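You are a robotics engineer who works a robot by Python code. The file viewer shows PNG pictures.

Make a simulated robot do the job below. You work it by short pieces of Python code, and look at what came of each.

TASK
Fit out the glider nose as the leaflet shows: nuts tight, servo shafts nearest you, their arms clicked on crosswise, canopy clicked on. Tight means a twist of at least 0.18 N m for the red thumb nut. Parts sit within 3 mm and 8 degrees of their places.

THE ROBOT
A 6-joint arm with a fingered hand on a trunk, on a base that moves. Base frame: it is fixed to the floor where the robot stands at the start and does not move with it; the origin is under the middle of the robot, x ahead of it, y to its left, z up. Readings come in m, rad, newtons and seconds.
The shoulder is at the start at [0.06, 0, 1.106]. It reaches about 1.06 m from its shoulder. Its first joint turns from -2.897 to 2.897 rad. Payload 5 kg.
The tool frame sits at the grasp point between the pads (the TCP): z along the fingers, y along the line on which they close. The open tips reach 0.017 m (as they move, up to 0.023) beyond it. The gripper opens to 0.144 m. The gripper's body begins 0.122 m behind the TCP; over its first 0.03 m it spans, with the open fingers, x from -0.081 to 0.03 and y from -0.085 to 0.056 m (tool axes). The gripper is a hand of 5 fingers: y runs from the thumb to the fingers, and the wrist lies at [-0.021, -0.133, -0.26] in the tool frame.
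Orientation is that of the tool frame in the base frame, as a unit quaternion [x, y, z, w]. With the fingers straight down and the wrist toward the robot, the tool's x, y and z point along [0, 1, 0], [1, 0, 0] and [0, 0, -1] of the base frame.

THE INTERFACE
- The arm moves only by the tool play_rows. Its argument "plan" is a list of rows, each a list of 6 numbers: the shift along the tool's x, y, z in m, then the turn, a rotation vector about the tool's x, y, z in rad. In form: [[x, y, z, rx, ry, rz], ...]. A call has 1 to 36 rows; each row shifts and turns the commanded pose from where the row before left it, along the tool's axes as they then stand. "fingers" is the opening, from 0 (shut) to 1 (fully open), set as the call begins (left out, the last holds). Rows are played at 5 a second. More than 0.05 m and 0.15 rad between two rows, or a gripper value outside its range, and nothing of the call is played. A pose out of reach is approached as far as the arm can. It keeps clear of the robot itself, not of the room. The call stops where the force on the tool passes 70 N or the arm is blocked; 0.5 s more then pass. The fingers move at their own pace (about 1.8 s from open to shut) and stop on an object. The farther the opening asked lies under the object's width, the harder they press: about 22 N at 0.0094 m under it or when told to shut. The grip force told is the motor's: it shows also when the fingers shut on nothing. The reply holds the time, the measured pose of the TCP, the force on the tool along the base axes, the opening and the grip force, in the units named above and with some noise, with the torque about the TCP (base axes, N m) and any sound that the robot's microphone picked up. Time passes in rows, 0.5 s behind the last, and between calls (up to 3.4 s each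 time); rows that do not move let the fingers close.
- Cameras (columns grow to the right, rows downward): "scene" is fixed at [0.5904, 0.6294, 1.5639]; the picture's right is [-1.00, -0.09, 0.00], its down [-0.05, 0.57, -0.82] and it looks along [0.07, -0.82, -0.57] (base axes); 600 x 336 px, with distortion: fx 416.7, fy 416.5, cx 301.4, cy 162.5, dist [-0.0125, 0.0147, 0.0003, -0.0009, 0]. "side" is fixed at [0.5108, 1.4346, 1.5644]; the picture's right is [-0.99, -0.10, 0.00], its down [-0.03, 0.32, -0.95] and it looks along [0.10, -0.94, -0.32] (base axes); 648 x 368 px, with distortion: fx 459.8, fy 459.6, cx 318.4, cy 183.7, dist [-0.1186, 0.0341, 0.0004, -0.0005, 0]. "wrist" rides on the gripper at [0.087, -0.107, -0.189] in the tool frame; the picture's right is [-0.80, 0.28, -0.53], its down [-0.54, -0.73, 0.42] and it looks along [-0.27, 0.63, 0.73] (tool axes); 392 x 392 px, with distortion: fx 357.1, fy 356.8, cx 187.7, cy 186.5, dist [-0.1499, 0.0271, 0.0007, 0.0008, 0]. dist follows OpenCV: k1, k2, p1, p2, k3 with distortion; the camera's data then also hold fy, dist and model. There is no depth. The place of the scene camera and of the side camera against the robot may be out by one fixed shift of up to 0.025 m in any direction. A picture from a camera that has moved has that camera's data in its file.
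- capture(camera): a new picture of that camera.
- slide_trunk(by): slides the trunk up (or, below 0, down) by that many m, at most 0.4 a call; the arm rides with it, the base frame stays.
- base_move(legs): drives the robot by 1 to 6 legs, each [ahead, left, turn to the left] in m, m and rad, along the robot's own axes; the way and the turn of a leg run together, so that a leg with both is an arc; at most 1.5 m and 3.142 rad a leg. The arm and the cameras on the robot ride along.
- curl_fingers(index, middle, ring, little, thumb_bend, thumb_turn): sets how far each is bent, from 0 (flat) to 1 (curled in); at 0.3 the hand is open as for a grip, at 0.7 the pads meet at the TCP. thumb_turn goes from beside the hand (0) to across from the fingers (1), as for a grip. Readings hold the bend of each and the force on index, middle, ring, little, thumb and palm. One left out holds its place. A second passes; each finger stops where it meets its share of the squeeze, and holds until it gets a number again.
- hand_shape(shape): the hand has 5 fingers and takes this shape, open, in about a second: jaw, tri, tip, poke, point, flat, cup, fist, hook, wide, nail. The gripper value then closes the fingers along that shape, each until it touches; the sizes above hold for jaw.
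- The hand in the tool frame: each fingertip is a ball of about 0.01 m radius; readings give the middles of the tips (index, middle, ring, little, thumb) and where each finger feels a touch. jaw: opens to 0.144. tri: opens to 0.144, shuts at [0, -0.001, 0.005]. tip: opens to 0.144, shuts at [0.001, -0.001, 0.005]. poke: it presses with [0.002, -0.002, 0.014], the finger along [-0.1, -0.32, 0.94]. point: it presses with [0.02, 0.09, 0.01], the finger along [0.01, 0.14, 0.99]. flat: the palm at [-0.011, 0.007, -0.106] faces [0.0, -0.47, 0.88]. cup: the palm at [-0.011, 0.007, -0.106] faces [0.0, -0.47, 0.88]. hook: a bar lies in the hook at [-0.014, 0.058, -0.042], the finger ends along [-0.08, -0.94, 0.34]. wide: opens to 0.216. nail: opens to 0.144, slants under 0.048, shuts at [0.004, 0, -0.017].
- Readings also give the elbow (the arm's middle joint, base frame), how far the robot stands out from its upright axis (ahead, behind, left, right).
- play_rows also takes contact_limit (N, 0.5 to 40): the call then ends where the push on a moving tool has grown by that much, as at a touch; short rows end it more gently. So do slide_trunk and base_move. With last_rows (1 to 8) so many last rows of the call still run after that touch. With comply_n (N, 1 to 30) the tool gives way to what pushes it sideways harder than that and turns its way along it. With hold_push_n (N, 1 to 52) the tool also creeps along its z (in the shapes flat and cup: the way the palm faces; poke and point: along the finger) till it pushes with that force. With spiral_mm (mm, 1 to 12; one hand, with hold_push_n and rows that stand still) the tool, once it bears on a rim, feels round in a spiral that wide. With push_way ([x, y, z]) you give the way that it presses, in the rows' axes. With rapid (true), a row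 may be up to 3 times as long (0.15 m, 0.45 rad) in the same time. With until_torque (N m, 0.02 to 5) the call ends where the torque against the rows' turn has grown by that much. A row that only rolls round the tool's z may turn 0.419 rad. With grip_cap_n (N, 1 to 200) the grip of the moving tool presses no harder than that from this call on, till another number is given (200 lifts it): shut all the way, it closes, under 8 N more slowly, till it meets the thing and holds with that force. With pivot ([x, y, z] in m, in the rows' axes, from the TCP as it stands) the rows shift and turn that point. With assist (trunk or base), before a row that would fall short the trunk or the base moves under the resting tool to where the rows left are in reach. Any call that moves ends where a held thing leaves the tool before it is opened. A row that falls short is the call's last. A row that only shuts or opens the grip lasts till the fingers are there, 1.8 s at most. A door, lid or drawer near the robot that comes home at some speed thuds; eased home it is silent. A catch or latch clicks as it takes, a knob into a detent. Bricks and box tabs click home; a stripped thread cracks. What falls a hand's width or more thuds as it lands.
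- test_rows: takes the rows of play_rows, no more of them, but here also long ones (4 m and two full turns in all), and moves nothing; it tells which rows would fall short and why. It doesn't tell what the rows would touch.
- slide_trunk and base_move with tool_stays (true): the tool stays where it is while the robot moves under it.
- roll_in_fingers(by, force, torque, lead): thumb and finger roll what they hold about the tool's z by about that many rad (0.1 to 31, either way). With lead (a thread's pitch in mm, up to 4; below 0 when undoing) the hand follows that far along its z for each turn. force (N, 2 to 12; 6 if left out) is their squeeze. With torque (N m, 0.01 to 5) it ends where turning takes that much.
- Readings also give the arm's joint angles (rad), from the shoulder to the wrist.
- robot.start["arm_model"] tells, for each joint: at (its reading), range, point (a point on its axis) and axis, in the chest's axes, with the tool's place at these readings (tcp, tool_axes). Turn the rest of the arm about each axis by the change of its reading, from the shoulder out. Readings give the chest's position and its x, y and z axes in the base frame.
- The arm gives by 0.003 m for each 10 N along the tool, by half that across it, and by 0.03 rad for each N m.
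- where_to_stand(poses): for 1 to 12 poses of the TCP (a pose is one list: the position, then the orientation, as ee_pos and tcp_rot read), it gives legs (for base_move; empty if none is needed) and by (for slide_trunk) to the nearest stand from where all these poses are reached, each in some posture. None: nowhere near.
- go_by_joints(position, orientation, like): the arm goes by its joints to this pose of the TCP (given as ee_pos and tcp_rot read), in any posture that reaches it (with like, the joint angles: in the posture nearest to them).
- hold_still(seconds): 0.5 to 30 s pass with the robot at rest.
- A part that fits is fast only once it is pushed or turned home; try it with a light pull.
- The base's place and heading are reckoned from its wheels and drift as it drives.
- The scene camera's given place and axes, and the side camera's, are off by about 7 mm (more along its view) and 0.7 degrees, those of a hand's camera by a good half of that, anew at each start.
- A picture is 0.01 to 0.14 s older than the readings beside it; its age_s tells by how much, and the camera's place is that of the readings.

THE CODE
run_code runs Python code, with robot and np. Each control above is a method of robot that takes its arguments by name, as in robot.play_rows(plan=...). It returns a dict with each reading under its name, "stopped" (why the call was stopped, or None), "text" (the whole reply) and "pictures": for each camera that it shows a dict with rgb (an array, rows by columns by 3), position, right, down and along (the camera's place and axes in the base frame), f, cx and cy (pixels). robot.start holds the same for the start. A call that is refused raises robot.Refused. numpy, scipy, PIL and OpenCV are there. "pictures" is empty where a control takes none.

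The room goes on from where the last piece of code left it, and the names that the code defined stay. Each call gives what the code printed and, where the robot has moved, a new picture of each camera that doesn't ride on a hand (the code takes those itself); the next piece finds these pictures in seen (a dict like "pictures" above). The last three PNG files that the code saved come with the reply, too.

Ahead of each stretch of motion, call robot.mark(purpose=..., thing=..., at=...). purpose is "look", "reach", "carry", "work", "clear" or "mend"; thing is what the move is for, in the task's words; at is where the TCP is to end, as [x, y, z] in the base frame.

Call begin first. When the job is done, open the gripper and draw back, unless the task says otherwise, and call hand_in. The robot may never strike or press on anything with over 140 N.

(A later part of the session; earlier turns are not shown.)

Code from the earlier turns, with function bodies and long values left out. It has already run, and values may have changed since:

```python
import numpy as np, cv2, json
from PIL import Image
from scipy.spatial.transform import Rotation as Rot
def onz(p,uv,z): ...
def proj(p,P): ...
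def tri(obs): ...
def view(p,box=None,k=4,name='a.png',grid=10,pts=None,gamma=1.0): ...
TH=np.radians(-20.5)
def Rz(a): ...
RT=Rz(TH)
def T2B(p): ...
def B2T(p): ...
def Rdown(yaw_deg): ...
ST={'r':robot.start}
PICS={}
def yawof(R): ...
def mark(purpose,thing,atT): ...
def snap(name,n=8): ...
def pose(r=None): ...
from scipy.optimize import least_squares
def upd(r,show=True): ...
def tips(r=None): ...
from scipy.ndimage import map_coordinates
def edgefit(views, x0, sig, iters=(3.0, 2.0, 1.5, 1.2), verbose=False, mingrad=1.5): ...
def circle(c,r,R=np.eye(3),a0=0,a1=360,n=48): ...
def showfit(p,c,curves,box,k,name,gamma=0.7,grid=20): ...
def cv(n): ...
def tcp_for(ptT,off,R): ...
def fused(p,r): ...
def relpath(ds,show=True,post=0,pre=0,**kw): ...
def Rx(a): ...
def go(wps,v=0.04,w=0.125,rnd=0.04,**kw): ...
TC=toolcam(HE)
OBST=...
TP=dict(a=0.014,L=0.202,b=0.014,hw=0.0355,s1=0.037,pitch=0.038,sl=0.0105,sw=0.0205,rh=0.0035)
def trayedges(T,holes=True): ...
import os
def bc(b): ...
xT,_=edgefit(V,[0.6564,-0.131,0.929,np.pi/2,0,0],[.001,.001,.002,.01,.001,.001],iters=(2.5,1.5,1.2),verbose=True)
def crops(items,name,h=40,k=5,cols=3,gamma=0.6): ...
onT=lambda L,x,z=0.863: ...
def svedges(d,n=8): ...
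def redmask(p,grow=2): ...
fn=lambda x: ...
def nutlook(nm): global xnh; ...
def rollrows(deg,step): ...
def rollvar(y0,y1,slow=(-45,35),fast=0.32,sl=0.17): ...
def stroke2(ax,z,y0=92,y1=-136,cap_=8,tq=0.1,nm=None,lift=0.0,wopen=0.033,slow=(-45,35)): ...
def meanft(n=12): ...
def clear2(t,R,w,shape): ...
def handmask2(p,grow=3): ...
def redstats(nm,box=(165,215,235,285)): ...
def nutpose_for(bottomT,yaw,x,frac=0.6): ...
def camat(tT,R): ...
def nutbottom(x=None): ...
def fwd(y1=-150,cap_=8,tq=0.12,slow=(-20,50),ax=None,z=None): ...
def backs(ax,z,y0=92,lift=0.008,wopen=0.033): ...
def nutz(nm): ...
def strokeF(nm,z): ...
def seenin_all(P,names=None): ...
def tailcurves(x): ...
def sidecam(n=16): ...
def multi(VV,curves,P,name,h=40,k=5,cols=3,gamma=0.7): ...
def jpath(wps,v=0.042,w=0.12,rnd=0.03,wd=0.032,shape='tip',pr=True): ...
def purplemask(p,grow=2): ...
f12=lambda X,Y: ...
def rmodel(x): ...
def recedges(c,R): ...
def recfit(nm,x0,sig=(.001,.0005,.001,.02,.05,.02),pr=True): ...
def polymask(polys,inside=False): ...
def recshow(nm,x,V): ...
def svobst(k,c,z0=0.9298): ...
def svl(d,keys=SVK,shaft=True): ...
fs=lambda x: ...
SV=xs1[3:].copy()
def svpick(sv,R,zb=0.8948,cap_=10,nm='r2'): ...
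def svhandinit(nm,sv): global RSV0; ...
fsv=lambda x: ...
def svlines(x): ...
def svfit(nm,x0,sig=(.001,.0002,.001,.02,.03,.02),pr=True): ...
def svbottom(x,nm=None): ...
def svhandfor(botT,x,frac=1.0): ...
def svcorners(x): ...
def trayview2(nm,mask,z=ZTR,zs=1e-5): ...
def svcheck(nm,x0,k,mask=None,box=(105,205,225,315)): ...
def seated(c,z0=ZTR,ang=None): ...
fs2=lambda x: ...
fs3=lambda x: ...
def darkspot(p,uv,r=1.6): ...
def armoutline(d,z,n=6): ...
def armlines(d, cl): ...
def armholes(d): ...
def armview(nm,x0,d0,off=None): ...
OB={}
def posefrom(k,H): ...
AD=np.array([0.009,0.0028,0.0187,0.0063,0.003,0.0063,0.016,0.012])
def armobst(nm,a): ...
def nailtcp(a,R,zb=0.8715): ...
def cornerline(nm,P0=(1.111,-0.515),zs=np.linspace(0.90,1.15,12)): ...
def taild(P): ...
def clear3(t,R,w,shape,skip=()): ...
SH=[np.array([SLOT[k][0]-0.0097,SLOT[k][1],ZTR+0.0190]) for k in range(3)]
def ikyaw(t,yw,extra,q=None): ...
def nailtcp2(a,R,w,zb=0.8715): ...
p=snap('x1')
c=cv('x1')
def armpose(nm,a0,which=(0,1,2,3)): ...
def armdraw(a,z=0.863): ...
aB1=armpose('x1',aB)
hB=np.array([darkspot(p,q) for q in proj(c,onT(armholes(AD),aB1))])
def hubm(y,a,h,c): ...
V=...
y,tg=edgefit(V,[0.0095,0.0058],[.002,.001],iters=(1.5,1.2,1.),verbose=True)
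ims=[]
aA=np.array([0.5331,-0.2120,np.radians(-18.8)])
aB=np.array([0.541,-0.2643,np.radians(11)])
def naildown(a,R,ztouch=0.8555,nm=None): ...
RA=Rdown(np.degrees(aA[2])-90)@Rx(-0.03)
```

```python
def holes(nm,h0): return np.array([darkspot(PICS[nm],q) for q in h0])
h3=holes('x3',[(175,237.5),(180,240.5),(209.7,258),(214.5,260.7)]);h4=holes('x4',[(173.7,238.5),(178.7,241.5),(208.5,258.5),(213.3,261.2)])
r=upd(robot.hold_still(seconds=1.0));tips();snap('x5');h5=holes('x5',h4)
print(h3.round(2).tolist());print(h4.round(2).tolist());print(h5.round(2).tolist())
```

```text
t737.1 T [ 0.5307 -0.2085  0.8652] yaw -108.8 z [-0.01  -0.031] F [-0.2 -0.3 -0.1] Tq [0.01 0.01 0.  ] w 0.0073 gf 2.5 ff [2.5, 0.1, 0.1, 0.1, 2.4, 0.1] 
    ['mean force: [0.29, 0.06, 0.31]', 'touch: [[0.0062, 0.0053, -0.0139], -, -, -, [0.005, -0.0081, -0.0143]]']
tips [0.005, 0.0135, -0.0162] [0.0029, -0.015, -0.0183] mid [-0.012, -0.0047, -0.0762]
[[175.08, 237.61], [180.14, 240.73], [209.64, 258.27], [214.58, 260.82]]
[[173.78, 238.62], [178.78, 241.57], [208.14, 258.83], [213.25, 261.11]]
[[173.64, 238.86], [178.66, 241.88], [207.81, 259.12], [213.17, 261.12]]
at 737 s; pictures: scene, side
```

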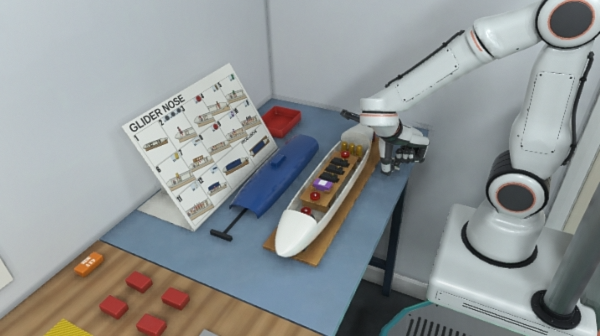

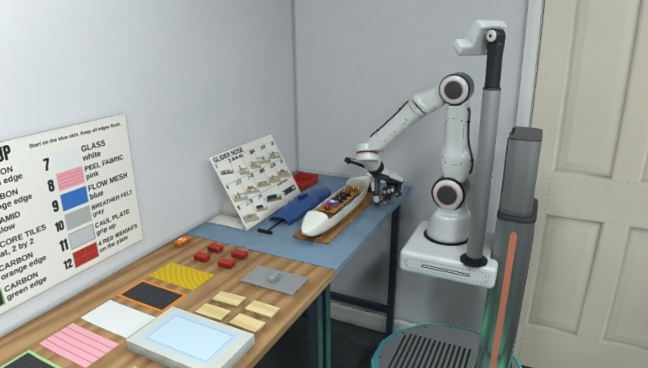

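```python
r=upd(robot.hold_still(seconds=2.0));tips();snap('x6');h6=holes('x6',h5);print(h6.round(2).tolist())
crops([(n,B2T(fused(PICS[n],PICS[n]['r'])[0])+[0.002,0,0.015]) for n in ('x5','x6')],'a.png',h=32,k=9,cols=2,gamma=0.7)
```

```text
t739.1 T [ 0.5307 -0.2085  0.8652] yaw -108.8 z [-0.01  -0.031] F [ 0.  -0.3 -0.2] Tq [0.   0.02 0.03] w 0.0073 gf 3.6 ff [2.5, 0.1, 0.1, 0.0, 2.5, 0.0] 
    ['mean force: [-0.02, -0.24, 0.18]', 'touch: [[0.005, 0.0051, -0.0142], -, -, -, [0.0046, -0.0084, -0.0142]]']
tips [0.005, 0.0135, -0.0162] [0.0029, -0.015, -0.0183] mid [-0.012, -0.0047, -0.0762]
[[173.65, 238.84], [178.68, 241.88], [207.78, 259.15], [213.18, 261.12]]
at 739 s; pictures: scene, side, a.png
```

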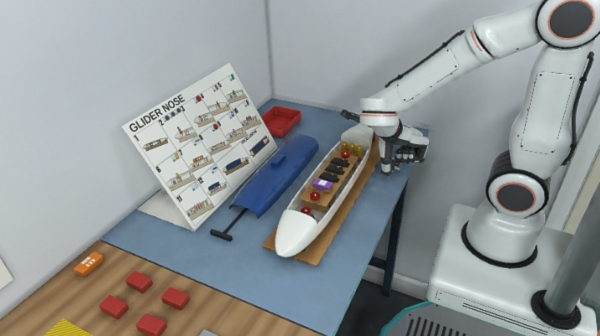

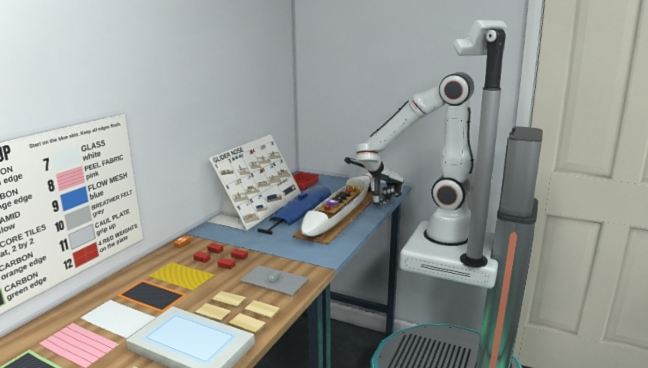

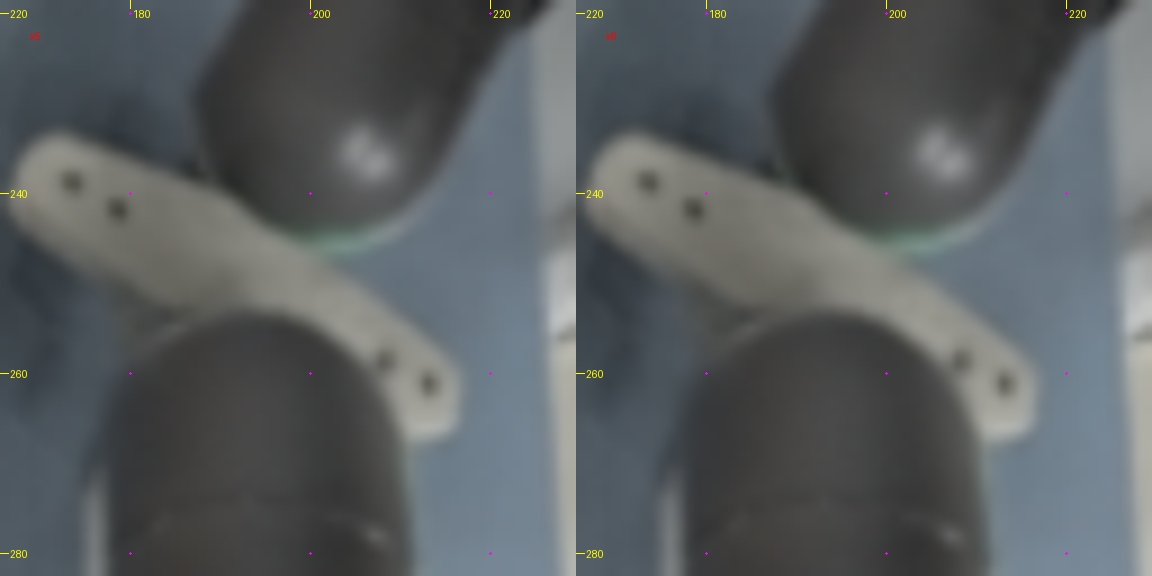

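```python
def armhandinit(nm,a,z=0.862):
    global RA0
    p_,R_=fused(PICS[nm],PICS[nm]['r']);RA0=R_.T@Rz(TH+a[2]);return np.r_[(T2B([a[0],a[1],z+AD[0]])-p_)@R_,0,0,0]
farm=lambda x:(np.array(x[:3]),RA0@Rot.from_rotvec(x[3:6]).as_matrix(),None,None)
def armT(x,L): c_,R_,_,_=farm(x);return c_+(np.array(L)-[0,0,AD[0]])@R_.T
def armsil(x,xref):
    c_,R_,_,_=farm(xref);cl=(TC['position']-c_)@R_;T_=armoutline(AD,AD[0]);B_b=armoutline(AD,AD[0]-AD[1]);out=[]
    for k in T_:
        near=(k[1]*cl[1]>0.0 if k[1] else k[0]*cl[0]>AD[2]);L=B_b[k] if near else T_[k]
        out.append(armT(x,L[2:] if k[1] else L))
    return out
def armfit(nm,x0,h0,sig=(.001,.0004,.0006,.15,.05,.05),mask=None,which=(0,1,2,3),pr=True):
    p=PICS[nm];h=holes(nm,h0);x=np.array(x0,float);sig=np.array(sig);w_=list(which)
    x=least_squares(lambda y:np.r_[(proj(TC,armT(y,armholes(AD)))[w_]-h).ravel()/0.12,(y-x0)/sig],x,x_scale=sig).x
    for W in (1.5,1.2,1.0):
        xr=x.copy();_,tg=edgefit([(p,TC,lambda y:armsil(y,xr),mask)],x,np.full(6,1e-6),iters=(W,));t,n,ok=tg[0]
        def res(y):
            o=((proj(TC,np.vstack(armsil(y,xr)))-t)*n).sum(1)[ok]/0.35;o=o*np.sqrt(np.log1p(o*o)/(o*o+1e-12))
            return np.r_[(proj(TC,armT(y,armholes(AD)))[w_]-h).ravel()/0.12,o,(y-x0)/sig]
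        s=least_squares(res,x,x_scale=sig);x=s.x
    if pr: print(nm,'arm',x,'sd',np.sqrt(np.diag(np.linalg.inv(s.jac.T@s.jac))),'n',ok.sum())
    return x,h
def armhub(x,nm=None):
    pp,RR=pose() if nm is None else fused(PICS[nm],PICS[nm]['r']);c_,R_,_,_=farm(x);Rw=Rz(-TH)@RR@R_
    return B2T(pp+RR@(c_-R_[:,2]*AD[0])),B2T(RR@R_[:,2]),np.degrees(np.arctan2(Rw[1,0],Rw[0,0]))
def armoverlay(x): return armsil(x,x)+[armT(x,armholes(AD)),armT(x,circle([0,0,0],AD[5],n=24))]
FING=[[(187,222),(187,236),(192,243),(200,249),(212,248),(224,232),(224,215)],[(175,275),(176,261),(184,253),(194,250),(205,253),(212,262),(214,280)]]
mkA=polymask(FING)
x0=armhandinit('x3',aA);print(x0)
x3f,_=armfit('x3',x0,h3,(.002,.002,.0003,.15,.02,.1),mkA)
x6f,_=armfit('x6',np.r_[x3f[:3]+[0,0,0.0012],0,0,x3f[5]],h6,(.001,.0004,.001,.15,.05,.05),mkA)
ims=[]
for nm,x in (('x3',x3f),('x6',x6f)):
    showfit(PICS[nm],TC,armoverlay(x),(160,222,224,276),10,'t_.png',gamma=0.6);ims.append(np.array(Image.open('t_.png')))
os.remove('t_.png');Image.fromarray(np.hstack(ims)).save('a.png')
```

```text
[ 0.004   0.0016 -0.0172  0.      0.      0.    ]
x3 arm [ 0.005  -0.0015 -0.0172 -0.0075 -0.0059  0.0324] sd [0.0001 0.0002 0.0003 0.0359 0.0062 0.0046] n 20
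x6 arm [ 0.0051 -0.0016 -0.0156 -0.0082 -0.0136  0.0491] sd [0.0002 0.0003 0.0005 0.035  0.0075 0.0053] n 20
at 739 s; pictures: a.png
```

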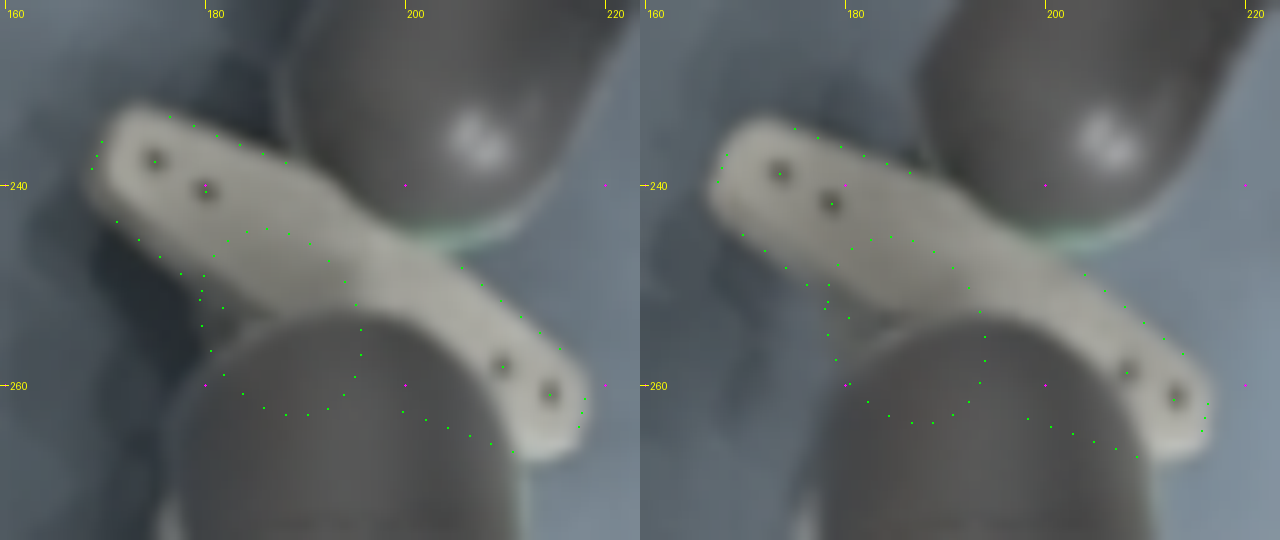

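```python
def goldblob(p,uv,r=7):
    g=p['rgbf'];uv=np.array(uv,float)
    for _ in range(4):
        s=np.arange(-r,r+.01,.5);X,Y=np.meshgrid(s,s);m=X**2+Y**2<=r*r
        f=np.stack([map_coordinates(g[...,k],[uv[1]+Y,uv[0]+X],order=1) for k in range(3)],-1)
        sat=(f[...,0]+f[...,1]-2*f[...,2])/(f.sum(-1)+20);wt=np.clip((sat-0.06)/0.12,0,1)*m
        uv=uv+[(wt*X).sum()/wt.sum(),(wt*Y).sum()/wt.sum()]
    return uv,wt.sum()/4
def shaftobs(nm,k,z=None):
    c=cv(nm);uv,a=goldblob(PICS[nm],proj(c,T2B(SH[k]-[0,0,0.0015]))[0]);return uv,a,B2T(onz(c,uv,SH[k][2]-0.0015 if z is None else z))
for nm in ('x0','v8'): print(nm,[shaftobs(nm,k)[2].round(4).tolist() for k in range(3)])
def armhandfor(hubT,x,ang,frac=1.0,extra=np.eye(3)):
    y=np.array(x);y[3:5]*=frac;c_,R_,_,_=farm(y);cb=farm(x)[0]-farm(x)[1][:,2]*AD[0]
    Rh=Rz(TH+ang)@extra@R_.T;return np.array(hubT)-B2T(Rh@cb),Rh
xa=x6f.copy();ANG=xT[3]-np.pi/2
tP,RP=armhandfor(SH[0],xa,ANG);print(tP,yawof(RP),B2T(RP[:,2]))
for off in ([-0.018,0,0.010],[-0.016,-0.004,0.012],[-0.02,-0.006,0.010]): print(off,proj(camat(tP+off,RP),T2B(np.array(SH))).round(0).tolist())
OBST.pop('armA',None)
wps=[([0.535,-0.20,0.90],None),([0.56,-0.15,0.955],RP),([0.605,-0.108,0.965],RP),(tP+[-0.018,-0.004,0.012],RP)]
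jpath(wps,v=0.028,w=0.1,wd=0.008,shape='nail')
for dz in (0,-0.003,-0.005): print(dz,clear2(tP+[0,0,dz],RP,0.008,'nail')[:4])
```

```text
x0 [[0.6466, -0.0926, 0.9473], [0.6457, -0.0547, 0.9473], [0.647, -0.0167, 0.9473]]
v8 [[0.6466, -0.0939, 0.9473], [0.6463, -0.0546, 0.9473], [0.6477, -0.0157, 0.9473]]
[ 0.6411 -0.0959  0.942 ] -92.54204738426354 [-0.0146 -0.0239 -0.9996]
[-0.018, 0, 0.01] [[318.0, 106.0], [148.0, 520.0], [-6895.0, 31454.0]]
[-0.016, -0.004, 0.012] [[318.0, 98.0], [147.0, 523.0], [-7836.0, 35960.0]]
[-0.02, -0.006, 0.01] [[320.0, 102.0], [145.0, 524.0], [-11980.0, 52097.0]]
[ 0.5324 -0.2051  0.8793] -109 [ 0.04 -0.12  2.43 -1.1   1.38  1.87] 0.05 [(34, 'armB', 'idx1'), (37, 'board', 'th1')]
[ 0.5375 -0.1951  0.9016] -107 [ 0.   -0.16  2.4  -1.11  1.44  1.8 ] 0.07 [(45, 'rimN', 'th2'), (52, 'board', 'th1')]
[ 0.5447 -0.1806  0.9213] -103 [-0.04 -0.2   2.39 -1.12  1.49  1.72] 0.08 [(39, 'rimN', 'th1'), (60, 'hoodR1', 'idx1')]
[ 0.5532 -0.1641  0.9393] -97 [-0.09 -0.24  2.37 -1.13  1.51  1.64] 0.08 [(41, 'rimN', 'th1'), (52, 'hoodR1', 'idx1')]
[ 0.5649 -0.1475  0.9524] -94 [-0.14 -0.24  2.34 -1.14  1.54  1.59] 0.05 [(43, 'rimN', 'th1'), (50, 'hoodR1', 'idx2')]
[ 0.5815 -0.1299  0.9598] -93 [-0.18 -0.21  2.28 -1.14  1.57  1.59] 0.05 [(41, 'rimN', 'th1'), (53, 'S0', 'th1')]
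[ 0.6009 -0.1136  0.9611] -93 [-0.22 -0.14  2.22 -1.14  1.6   1.6 ] 0.06 [(38, 'S0s', 'th1'), (38, 'rimN', 'idx1')]
[ 0.6159 -0.1031  0.9584] -93 [-0.24 -0.09  2.18 -1.13  1.6   1.62] 0.05 [(25, 'S0s', 'th1'), (28, 'S0', 'th1')]
[ 0.6231 -0.0999  0.954 ] -93 [-0.24 -0.06  2.16 -1.13  1.59  1.63] 0.03 [(18, 'S0s', 'th1'), (20, 'S1s', 'th1')]
max dq 0.08 min q2 -0.24 [(18, 'S0s', 'th1'), (20, 'S1s', 'th1'), (21, 'S0', 'th1'), (24, 'S1', 'th1'), (27, 'nutR', 'idx1')] (True, 'every row is in reach\n')
0 [(3, 'S1s', 'th1'), (4, 'S0s', 'th1'), (7, 'S0', 'idx1'), (10, 'S1', 'th1')]
-0.003 [(0, 'S1s', 'th1'), (2, 'S0s', 'th1'), (4, 'S0', 'idx1'), (7, 'S1', 'th1')]
-0.005 [(-2, 'S1s', 'th1'), (1, 'S0s', 'th1'), (3, 'S0', 'idx1'), (5, 'S1', 'th1')]
at 739 s; pictures: scene, side
```

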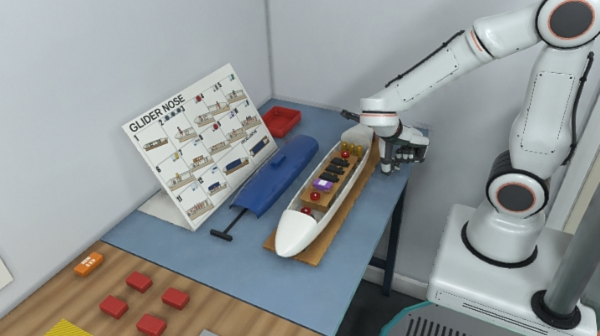

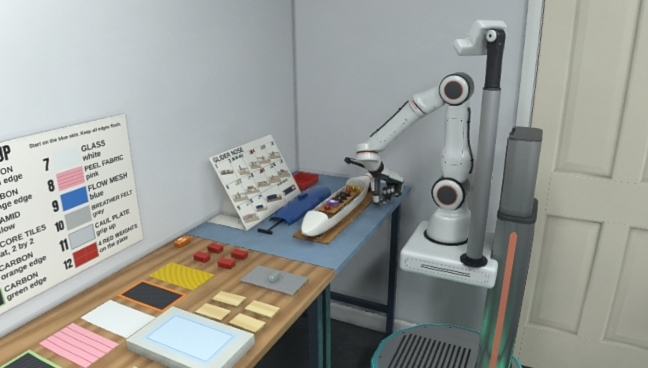

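```python
SH=[np.array([0.6466,-0.0935,0.9488]),np.array([0.6459,-0.0552,0.9488]),np.array([0.6472,-0.0170,0.9488])]
tP,RP=armhandfor(SH[0],xa,ANG,extra=Rx(0.025));print(tP,yawof(RP),B2T(RP[:,2]),clear2(tP-[0,0,0.003],RP,0.008,'nail')[:3])
for off in ([-0.018,0,0.010],[-0.016,-0.004,0.012],[-0.02,-0.006,0.010]): print(off,[proj(camat(tP+off,RP),T2B(s_))[0].round(0).tolist() for s_ in SH])
wps=[([0.535,-0.20,0.90],None),([0.56,-0.15,0.955],RP),([0.605,-0.108,0.965],RP),(tP+[-0.017,-0.002,0.012],RP)]
r=go(wps,v=0.028,w=0.1,rnd=0.025);tips();p=snap('x7');c=cv('x7')
x7f,h7=armfit('x7',x6f,h6,(.001,.0003,.0005,.03,.05,.05),mkA);print(h7.round(2).tolist())
view(p,(110,190,250,340),7,'a.png',grid=20,gamma=0.65,pts=[proj(c,T2B(s_))[0] for s_ in SH])
```

```text
[ 0.6412 -0.0951  0.942 ] -92.54120496193609 [-0.0147  0.0011 -0.9999] [(1, 'S1s', 'th1'), (2, 'S0s', 'th1'), (4, 'S0', 'idx1')]
[-0.018, 0, 0.01] [[156.0, 246.0], [139.0, 300.0], [115.0, 361.0]]
[-0.016, -0.004, 0.012] [[156.0, 253.0], [138.0, 307.0], [114.0, 369.0]]
[-0.02, -0.006, 0.01] [[151.0, 252.0], [133.0, 307.0], [108.0, 370.0]]
t742.1 T [ 0.6232 -0.0986  0.9568] yaw -92.8 z [-0.009  0.006] F [-0.4 -0.  -0.3] Tq [-0.03 -0.    0.02] w 0.0058 gf 2.8 ff [2.7, 0.0, 0.0, 0.0, 2.6, 0.1] 
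    ['touch: [[0.0052, 0.0059, -0.0136], -, -, -, [0.0054, -0.0077, -0.0133]]']
tips [0.0043, 0.0127, -0.0153] [0.0037, -0.0157, -0.0168] mid [-0.0114, -0.0038, -0.077]
x7 arm [ 0.0057 -0.002  -0.015  -0.0319 -0.0346 -0.0092] sd [0.0002 0.0002 0.0003 0.0245 0.0068 0.0049] n 22
[[172.77, 237.79], [177.93, 241.14], [205.53, 260.54], [211.46, 262.77]]
at 742 s; pictures: scene, side, a.png
```

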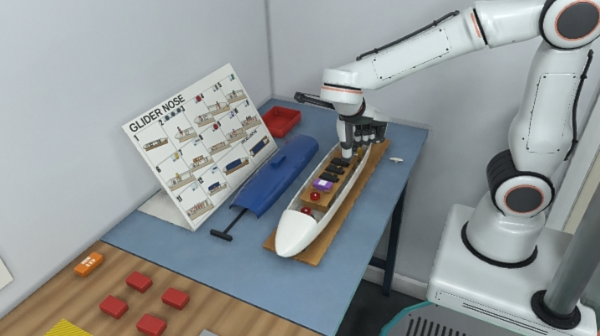

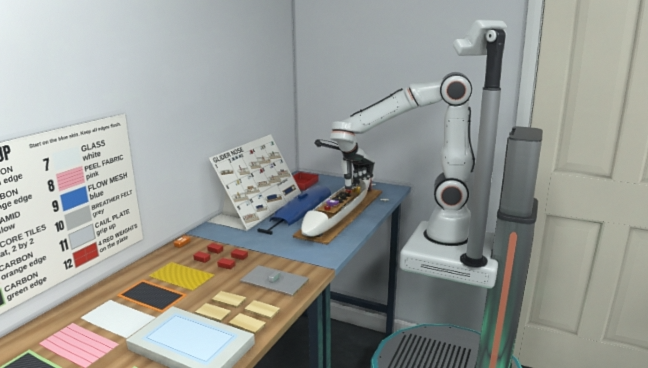

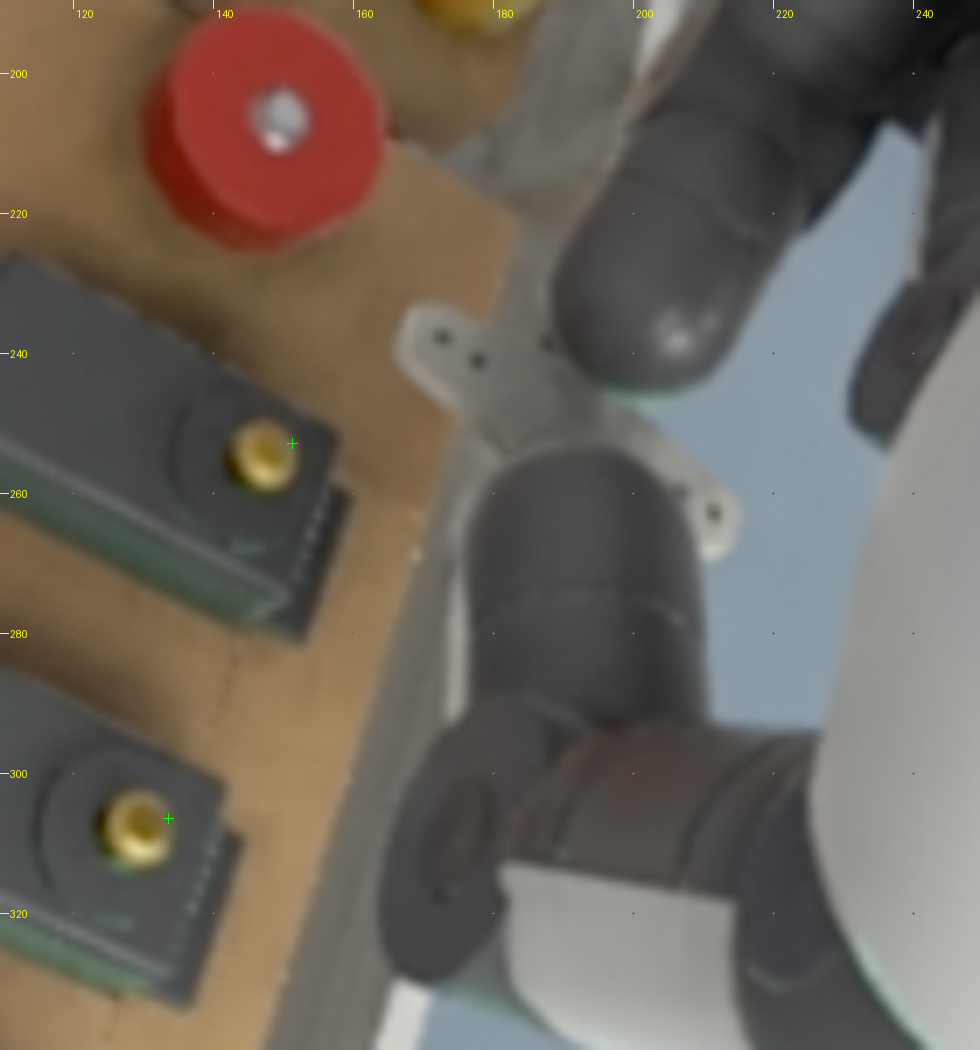

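```python
view(PICS['x7'],None,3,'b.png',grid=50,gamma=0.7)
def topspot(nm,k,z=None):
    # centre of the shaft's top: fit the outline of a short cylinder
    p=PICS[nm];c=cv(nm);uv,a,P=shaftobs(nm,k);cp=B2T(c['position']);ca=np.arctan2(*(cp-P)[[1,0]])
    def m(y):
        aa=ca+np.pi+np.linspace(-1.5,1.5,12);L=[np.c_[y[0]+y[2]*np.cos(aa),y[1]+y[2]*np.sin(aa),np.full(12,0.9478)]@RT.T];return L
    y,_=edgefit([(p,c,m,None)],[P[0],P[1],0.0031],[.002,.002,.0001],iters=(2.,1.5,1.))
    return proj(c,T2B([y[0],y[1],0.9478]))[0],uv
for nm in ('x0','v8','x7'):
    for k in range(3):
        try: print(nm,k,[a.round(2).tolist() for a in topspot(nm,k)])
        except Exception as e: print(nm,k,e)
```

```text
x0 0 [[131.99, 264.91], [131.05, 265.26]]
x0 1 [[127.67, 218.78], [127.33, 219.19]]
x0 2 [[126.85, 178.47], [126.54, 177.52]]
v8 0 [[154.8, 262.6], [153.72, 262.82]]
v8 1 [[170.05, 221.24], [170.18, 220.03]]
v8 2 [[183.89, 186.59], [185.74, 185.17]]
x7 0 [[147.7, 254.33], [147.1, 254.83]]
x7 1 [[129.72, 307.62], [128.87, 308.16]]
x7 2 [[107.11, 367.16], [106.49, 367.51]]
at 742 s; pictures: b.png
```

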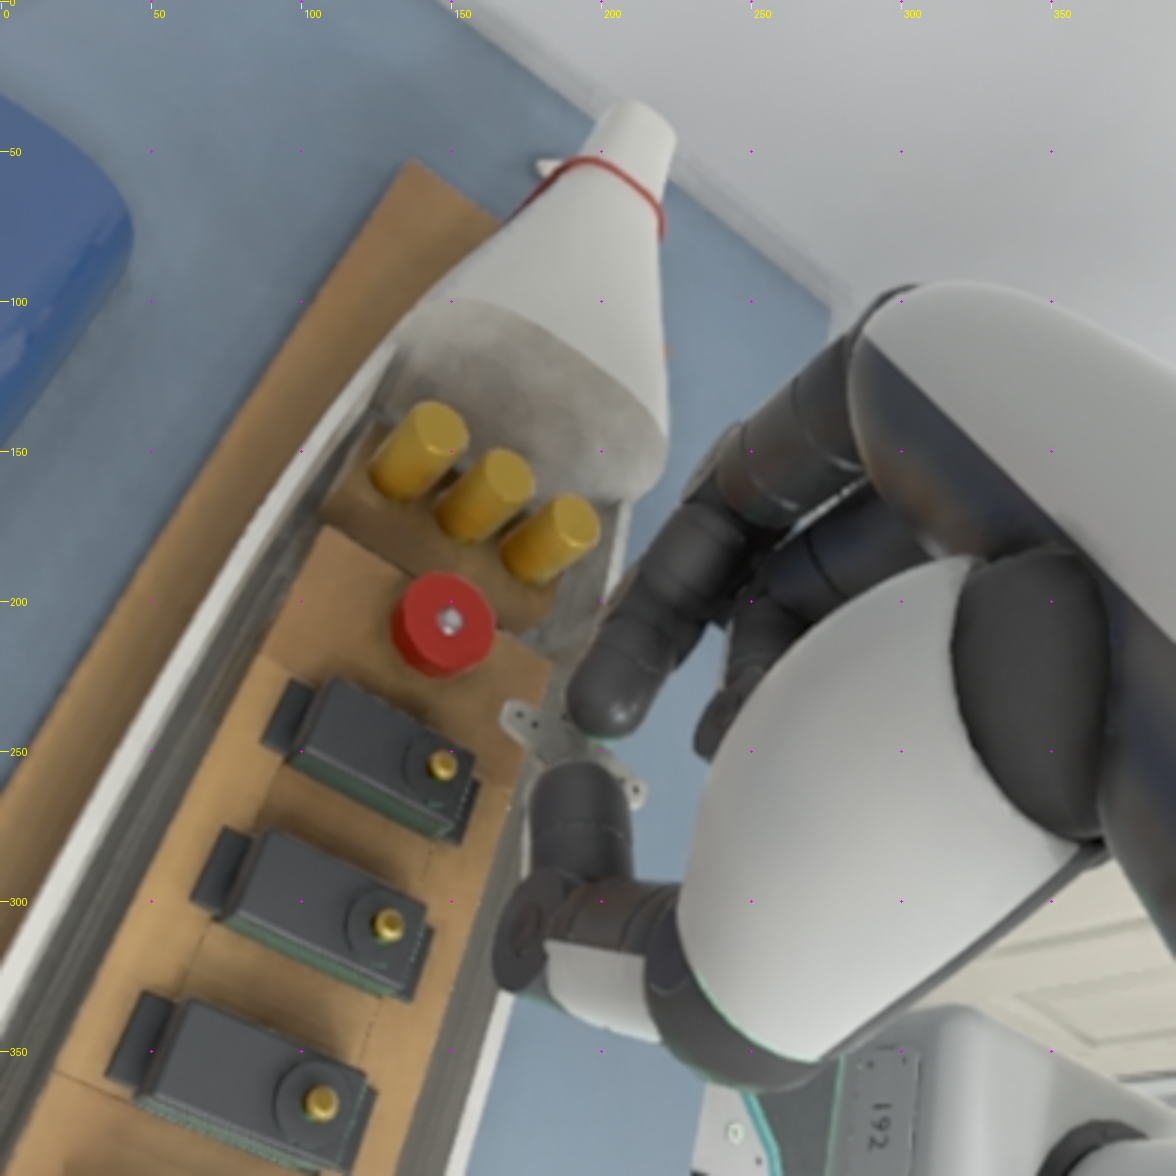

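```python
HANDNAIL=[(186,232),(197,205),(240,140),(290,95),(391,100),(391,290),(330,330),(265,366),(215,348),(180,332),(161,325),(163,295),(173,280),(174,258),(186,250)]
HANDOPEN=[(198,178),(240,128),(290,92),(391,100),(391,290),(260,365),(200,391),(120,391),(150,330),(205,290),(222,240),(200,190)]
def trayouter(nm,mask,z0):
    p=PICS[nm];E=trayedges(TP,False);ks=('left','right','rear','front');mm=lambda x:[(E[k]@Rz(x[3]).T+x[:3])@RT.T for k in ks]
    x0=xT[:4].copy();x0[2]=z0
    x,tg=edgefit([(p,cv(nm),mm,mask)],x0,[.002,.002,.003,.002],iters=(3,2.,1.5,1.2),verbose=True);return x,mm
rm=redmask(PICS['x7'],2);m7=polymask([HANDNAIL,[(162,235),(172,229),(218,260),(214,272),(175,255)]])
t7,mm=trayouter('x7',lambda uv:m7(uv)&~rm(uv),0.927)
rm0=redmask(PICS['x0'],2);m0_=polymask([HANDOPEN]);t0,mm0=trayouter('x0',lambda uv:m0_(uv)&~rm0(uv),0.929)
showfit(PICS['x7'],cv('x7'),mm(t7),(0,160,220,392),4.5,'a.png',gamma=0.7)
for k in range(3):
    obs=[]
    for nm,t in (('x0',t0),('x7',t7)):
        c_=dict(cv(nm));c_['position']=c_['position']-T2B(t[:3]-t7[:3]);uv,_=topspot(nm,k);obs.append((c_,uv))
    X,res_=tri(obs);print(k,B2T(X),res_,'above tray',(X[2]-t7[2]).round(4))
```

```text
fit [ 0.6585 -0.1278  0.9317  1.5689] sd [0.0001 0.0002 0.0003 0.001 ] n 66 med px 0.1133167649484555
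fit [ 0.6557 -0.13    0.9309  1.569 ] sd [0.0001 0.0001 0.0002 0.0007] n 112 med px 0.1811166290287276
0 [ 0.6492 -0.0906  0.9501] [0.0, 0.0] above tray 0.0184
1 [ 0.6482 -0.053   0.9498] [0.0002, 0.0002] above tray 0.018
2 [ 0.6492 -0.0164  0.9501] [0.0002, 0.0002] above tray 0.0184
at 742 s; pictures: a.png
```

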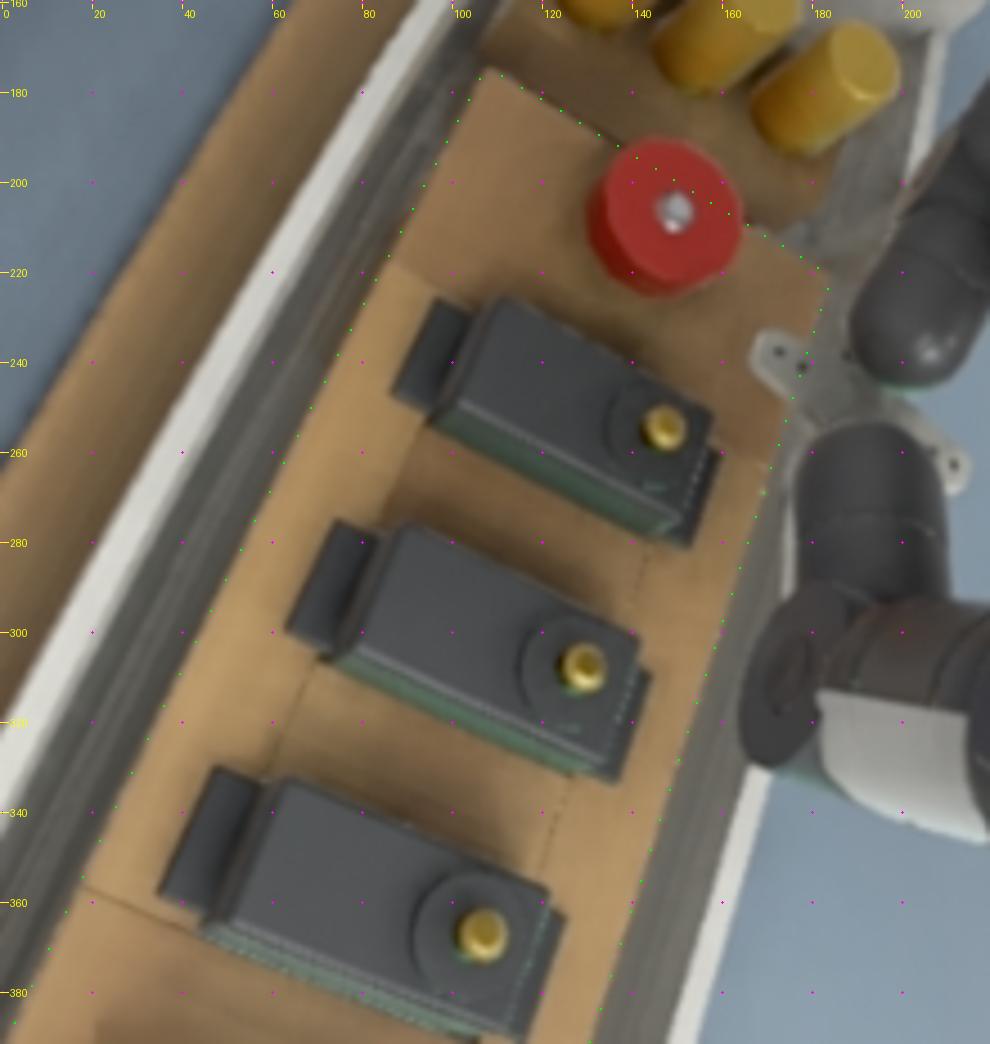

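```python
def svtopedges(x,z,ks):
    E=svedges(SV);return [onT(E[k],x,z=z-SV[5]+0.0025) for k in ks]
ks0=[('top',-1),('tabe',1),('tabs',1,-1),('tope',-1),('tabe',-1)]
Z0=t0[2];SP=[]
for k in range(3):
    c0_=np.array([TP['s1']+k*TP['pitch'],0,0])@Rz(t0[3]).T+t0[:3]
    x,_=edgefit([(PICS['x0'],cv('x0'),lambda x:svtopedges(x,Z0-0.0005,[('top',-1),('tabe',1),('tabs',1,-1)]),None)],[c0_[0],c0_[1],np.pi],[.002,.002,.03],iters=(2.5,1.5,1.),verbose=True);SP.append(x)
showfit(PICS['x0'],cv('x0'),sum([svtopedges(x,Z0-0.0005,list(svedges(SV))[:0]+ks0+[('top',1),('tope',1),'shaft']) for x in SP],[])+mm0(t0),(85,160,185,345),6,'a.png',gamma=0.7)
view(PICS['x0'],(110,245,150,285),20,'b.png',grid=10,gamma=0.7);view(PICS['x7'],(127,235,167,275),20,'c.png',grid=10,gamma=0.7)
```

```text
fit [ 0.656  -0.0927  3.1377] sd [0.0001 0.0001 0.006 ] n 28 med px 0.1123581751019017
fit [ 0.6553 -0.055   3.1351] sd [0.0001 0.0001 0.0065] n 28 med px 0.10667586870928125
fit [ 0.6566 -0.0181  3.1406] sd [0.0002 0.0001 0.0087] n 26 med px 0.18941062980948264
at 742 s; pictures: a.png, b.png, c.png
```

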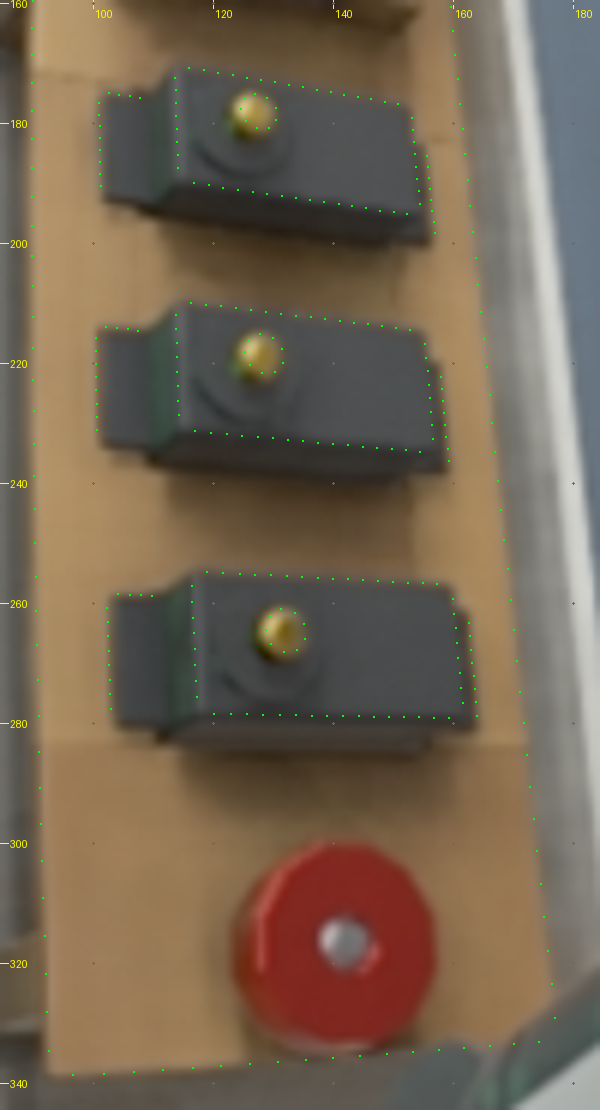

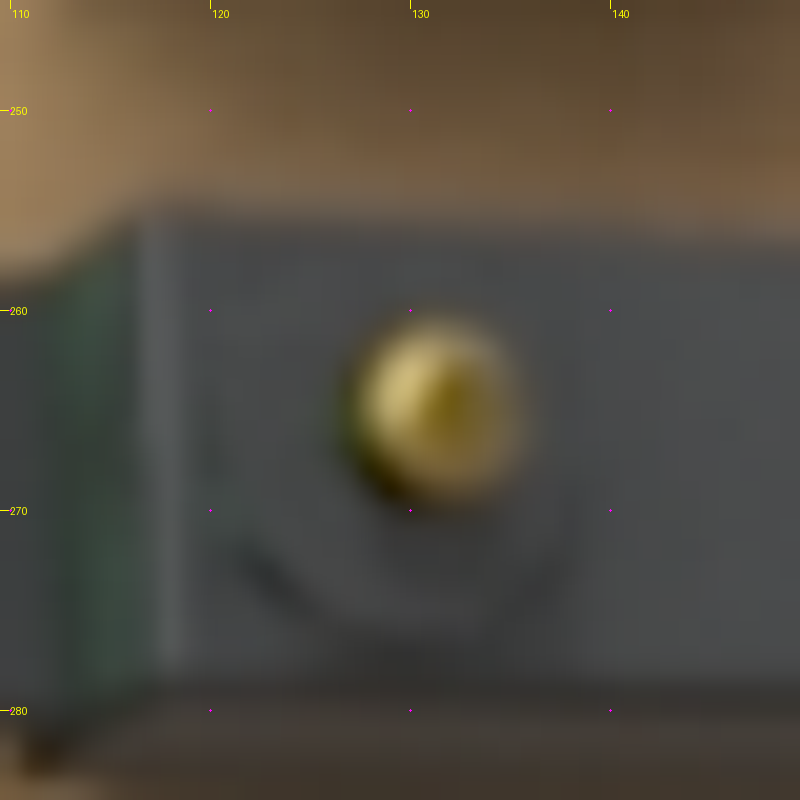

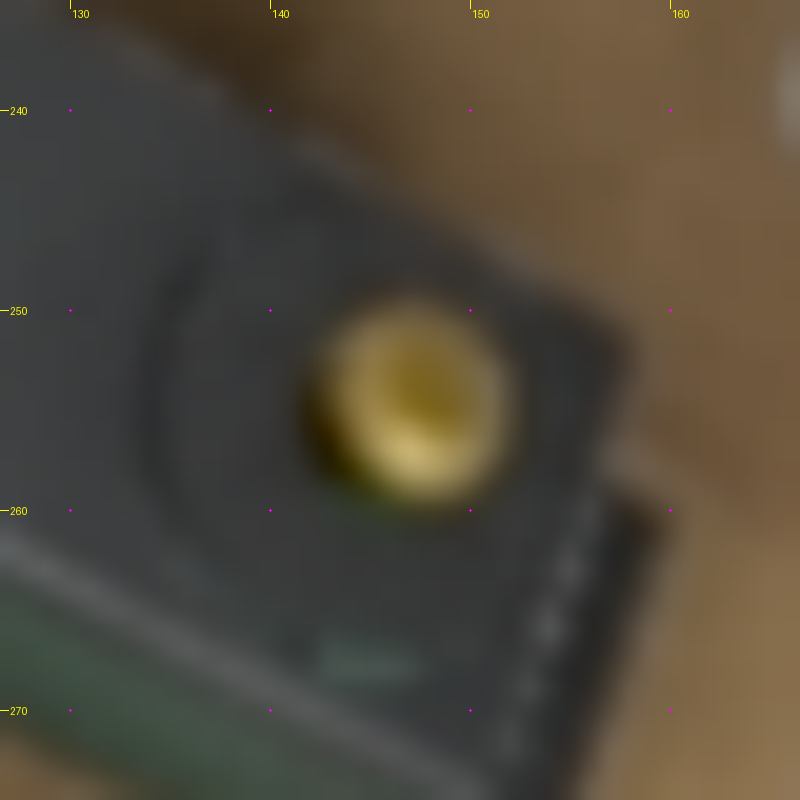

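```python
ZS0=Z0-0.0005-SV[5]+0.0025+SV[7]   # shaft top in the overview's frame
SH0=[onT([[SV[6],0,0]],x,z=ZS0)[0] for x in SP];SH0=[B2T(s_) for s_ in SH0];print(SH0,[proj(cv('x0'),T2B(s_))[0].round(1) for s_ in SH0])
E_=trayedges(TP,False)
def scenelines(cpT,which=(0,1,2),tray=('rear',)):
    L=[]
    for k in which:
        x=SP[k];cl=(cpT-[x[0],x[1],0.94])@Rz(x[2]);sy=-1 if cl[1]>0 else 1
        L+=svtopedges(x,Z0-0.0005,[('top',sy),('tabs',1,sy),('tabs',-1,sy),('tabe',1),('tabe',-1)])
    return L+[(E_[k]@Rz(t0[3]).T+t0[:3])@RT.T for k in tray]
def sceneoff(nm,mask,d0=(0,0,0),sig=(.002,.002,.003,.002),which=(0,1,2),tray=('rear',),pr=True):
    c=cv(nm);L=scenelines(B2T(c['position']),which,tray);cen=T2B(SH0[1])
    m=lambda d:[(l-cen)@Rz(d[3]).T+cen+T2B(d[:3]) for l in L]
    d,tg=edgefit([(PICS[nm],c,m,mask)],np.r_[d0,0][:4],sig,iters=(3.,2.,1.5,1.),verbose=pr)
    return d,m,[B2T((T2B(s_)-cen)@Rz(d[3]).T+cen+T2B(d[:3])) for s_ in SH0]
d7,m,SH7=sceneoff('x7',lambda uv:m7(uv)&~rm(uv),(0.001,0,-0.002));print(SH7,[proj(cv('x7'),T2B(s_))[0].round(1) for s_ in SH7])
showfit(PICS['x7'],cv('x7'),m(d7)+[T2B(s_)[None] for s_ in SH7],(0,160,220,392),4.5,'a.png',gamma=0.7)
```

```text
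[array([ 0.6465, -0.0927,  0.9495]), array([ 0.6458, -0.055 ,  0.9495]), array([ 0.6471, -0.0181,  0.9495])] [array([132.2, 264.6]), array([128.5, 218.5]), array([127.7, 178.1])]
fit [ 0.0024  0.0009 -0.0011  0.0027] sd [0.0001 0.0001 0.0002 0.0011] n 123 med px 0.2330718742538397
[array([ 0.649 , -0.0918,  0.9483]), array([ 0.6482, -0.0541,  0.9483]), array([ 0.6494, -0.0173,  0.9483])] [array([147.3, 253.6]), array([129.4, 306.7]), array([106.4, 365.9])]
at 742 s; pictures: a.png
```

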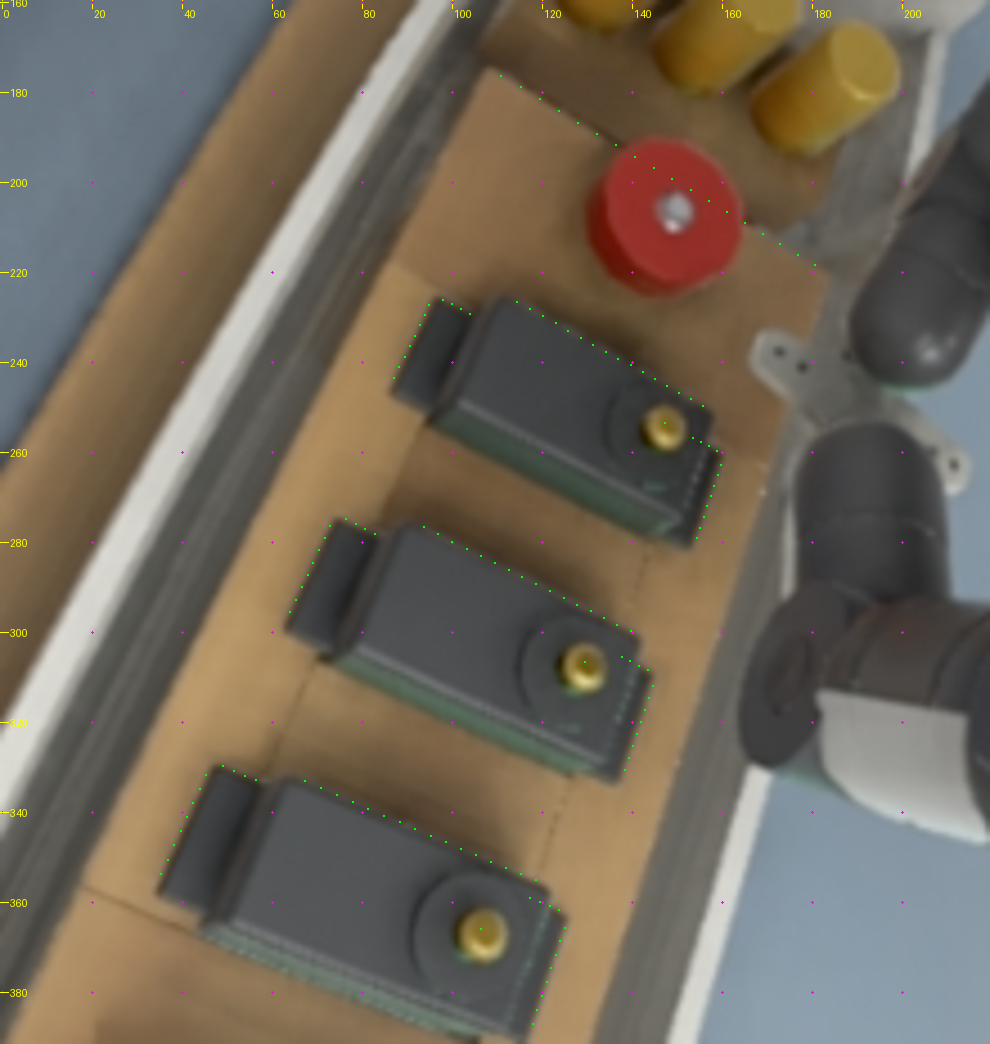

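```python
W3=(0,1,3);h7=holes('x7',h7[[0,1,3]]);xr_=np.r_[x6f[:3],0,x6f[4:]]
x7f,h7=armfit('x7',xr_,h7,(.001,.0003,.0005,.02,.05,.08),mkA,which=W3)
s0=B2T(onz(cv('x7'),(148.0,254.0),0.9483));dS=s0-SH7[0];print(s0,dS,armhub(x7f))
xa=x7f.copy();xa[3]=-0.01
tP,RP=armhandfor(s0+[0,0,0.0045],xa,ANG+0.003,frac=0.7,extra=Rx(0.025));print(tP,yawof(RP))
r=go([(tP+[-0.004,-0.001,0.004],RP),(tP,RP)],v=0.008,w=0.04,rnd=0.004);tips();p=snap('x8')
x8f,h8=armfit('x8',x7f,h7,(.001,.0003,.0005,.02,.05,.08),mkA,which=W3)
def shaftcheck(nm,x,k,d0,dS,box=(120,200,240,320),extra=None,which=(0,1,2)):
    rm=redmask(PICS[nm],2);mk_=(lambda uv:m7(uv)&~rm(uv)&extra(uv)) if extra else (lambda uv:m7(uv)&~rm(uv))
    d,m,S_=sceneoff(nm,mk_,d0[:3],(.002,.002,.0003,.002),which=which);s=S_[k]+dS;hb,axs,an=armhub(x,nm)
    print('shaft',s,'hub',hb,'off mm',((hb-s)*1000).round(1),'axis',axs.round(3),'ang %.1f'%an)
    pp,RR=fused(PICS[nm],PICS[nm]['r']);showfit(PICS[nm],cv(nm),m(d)+[pp+L@RR.T for L in armoverlay(x)]+[circle(T2B(s),0.0031,np.eye(3),n=16)],box,8,'a.png',gamma=0.65)
    return d,s,hb
d8,s8,hb=shaftcheck('x8',x8f,0,d7,dS)
```

```text
x7 arm [ 0.0056 -0.0019 -0.0152  0.0025 -0.0132 -0.0098] sd [0.0002 0.0002 0.0003 0.0177 0.0074 0.0057] n 24
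[ 0.6484 -0.0918  0.9483] [-0.0006  0.     -0.    ] (array([ 0.6291, -0.0967,  0.9632]), array([-0.0056, -0.0405,  0.9992]), np.float64(-3.34727435620477))
[ 0.6426 -0.094   0.9464] -89.00230702869816
t743.3 T [ 0.6407 -0.0948  0.947 ] yaw -89.2 z [-0.012 -0.005] F [-0.7  0.4 -0.4] Tq [-0.02  0.   -0.03] w 0.0058 gf 3.5 ff [2.5, 0.0, 0.0, 0.0, 2.7, 0.0] 
    ['touch: [[0.0055, 0.005, -0.0137], -, -, -, [0.0054, -0.0076, -0.0123]]']
tips [0.0043, 0.0127, -0.0153] [0.0033, -0.0169, -0.0164] mid [-0.0114, -0.0038, -0.077]
x8 arm [ 0.0057 -0.002  -0.0152  0.0033 -0.0155 -0.0084] sd [0.0002 0.0002 0.0003 0.0175 0.0072 0.0056] n 23
fit [ 0.0014  0.0012 -0.0008  0.0014] sd [0.0001 0.0001 0.0002 0.0012] n 87 med px 0.19891613112500522
shaft [ 0.6474 -0.0915  0.9486] hub [ 0.6465 -0.0924  0.9535] off mm [-0.9 -0.9  4.8] axis [-0.003 -0.03   1.   ] ang 0.3
at 743 s; pictures: scene, side, a.png
```

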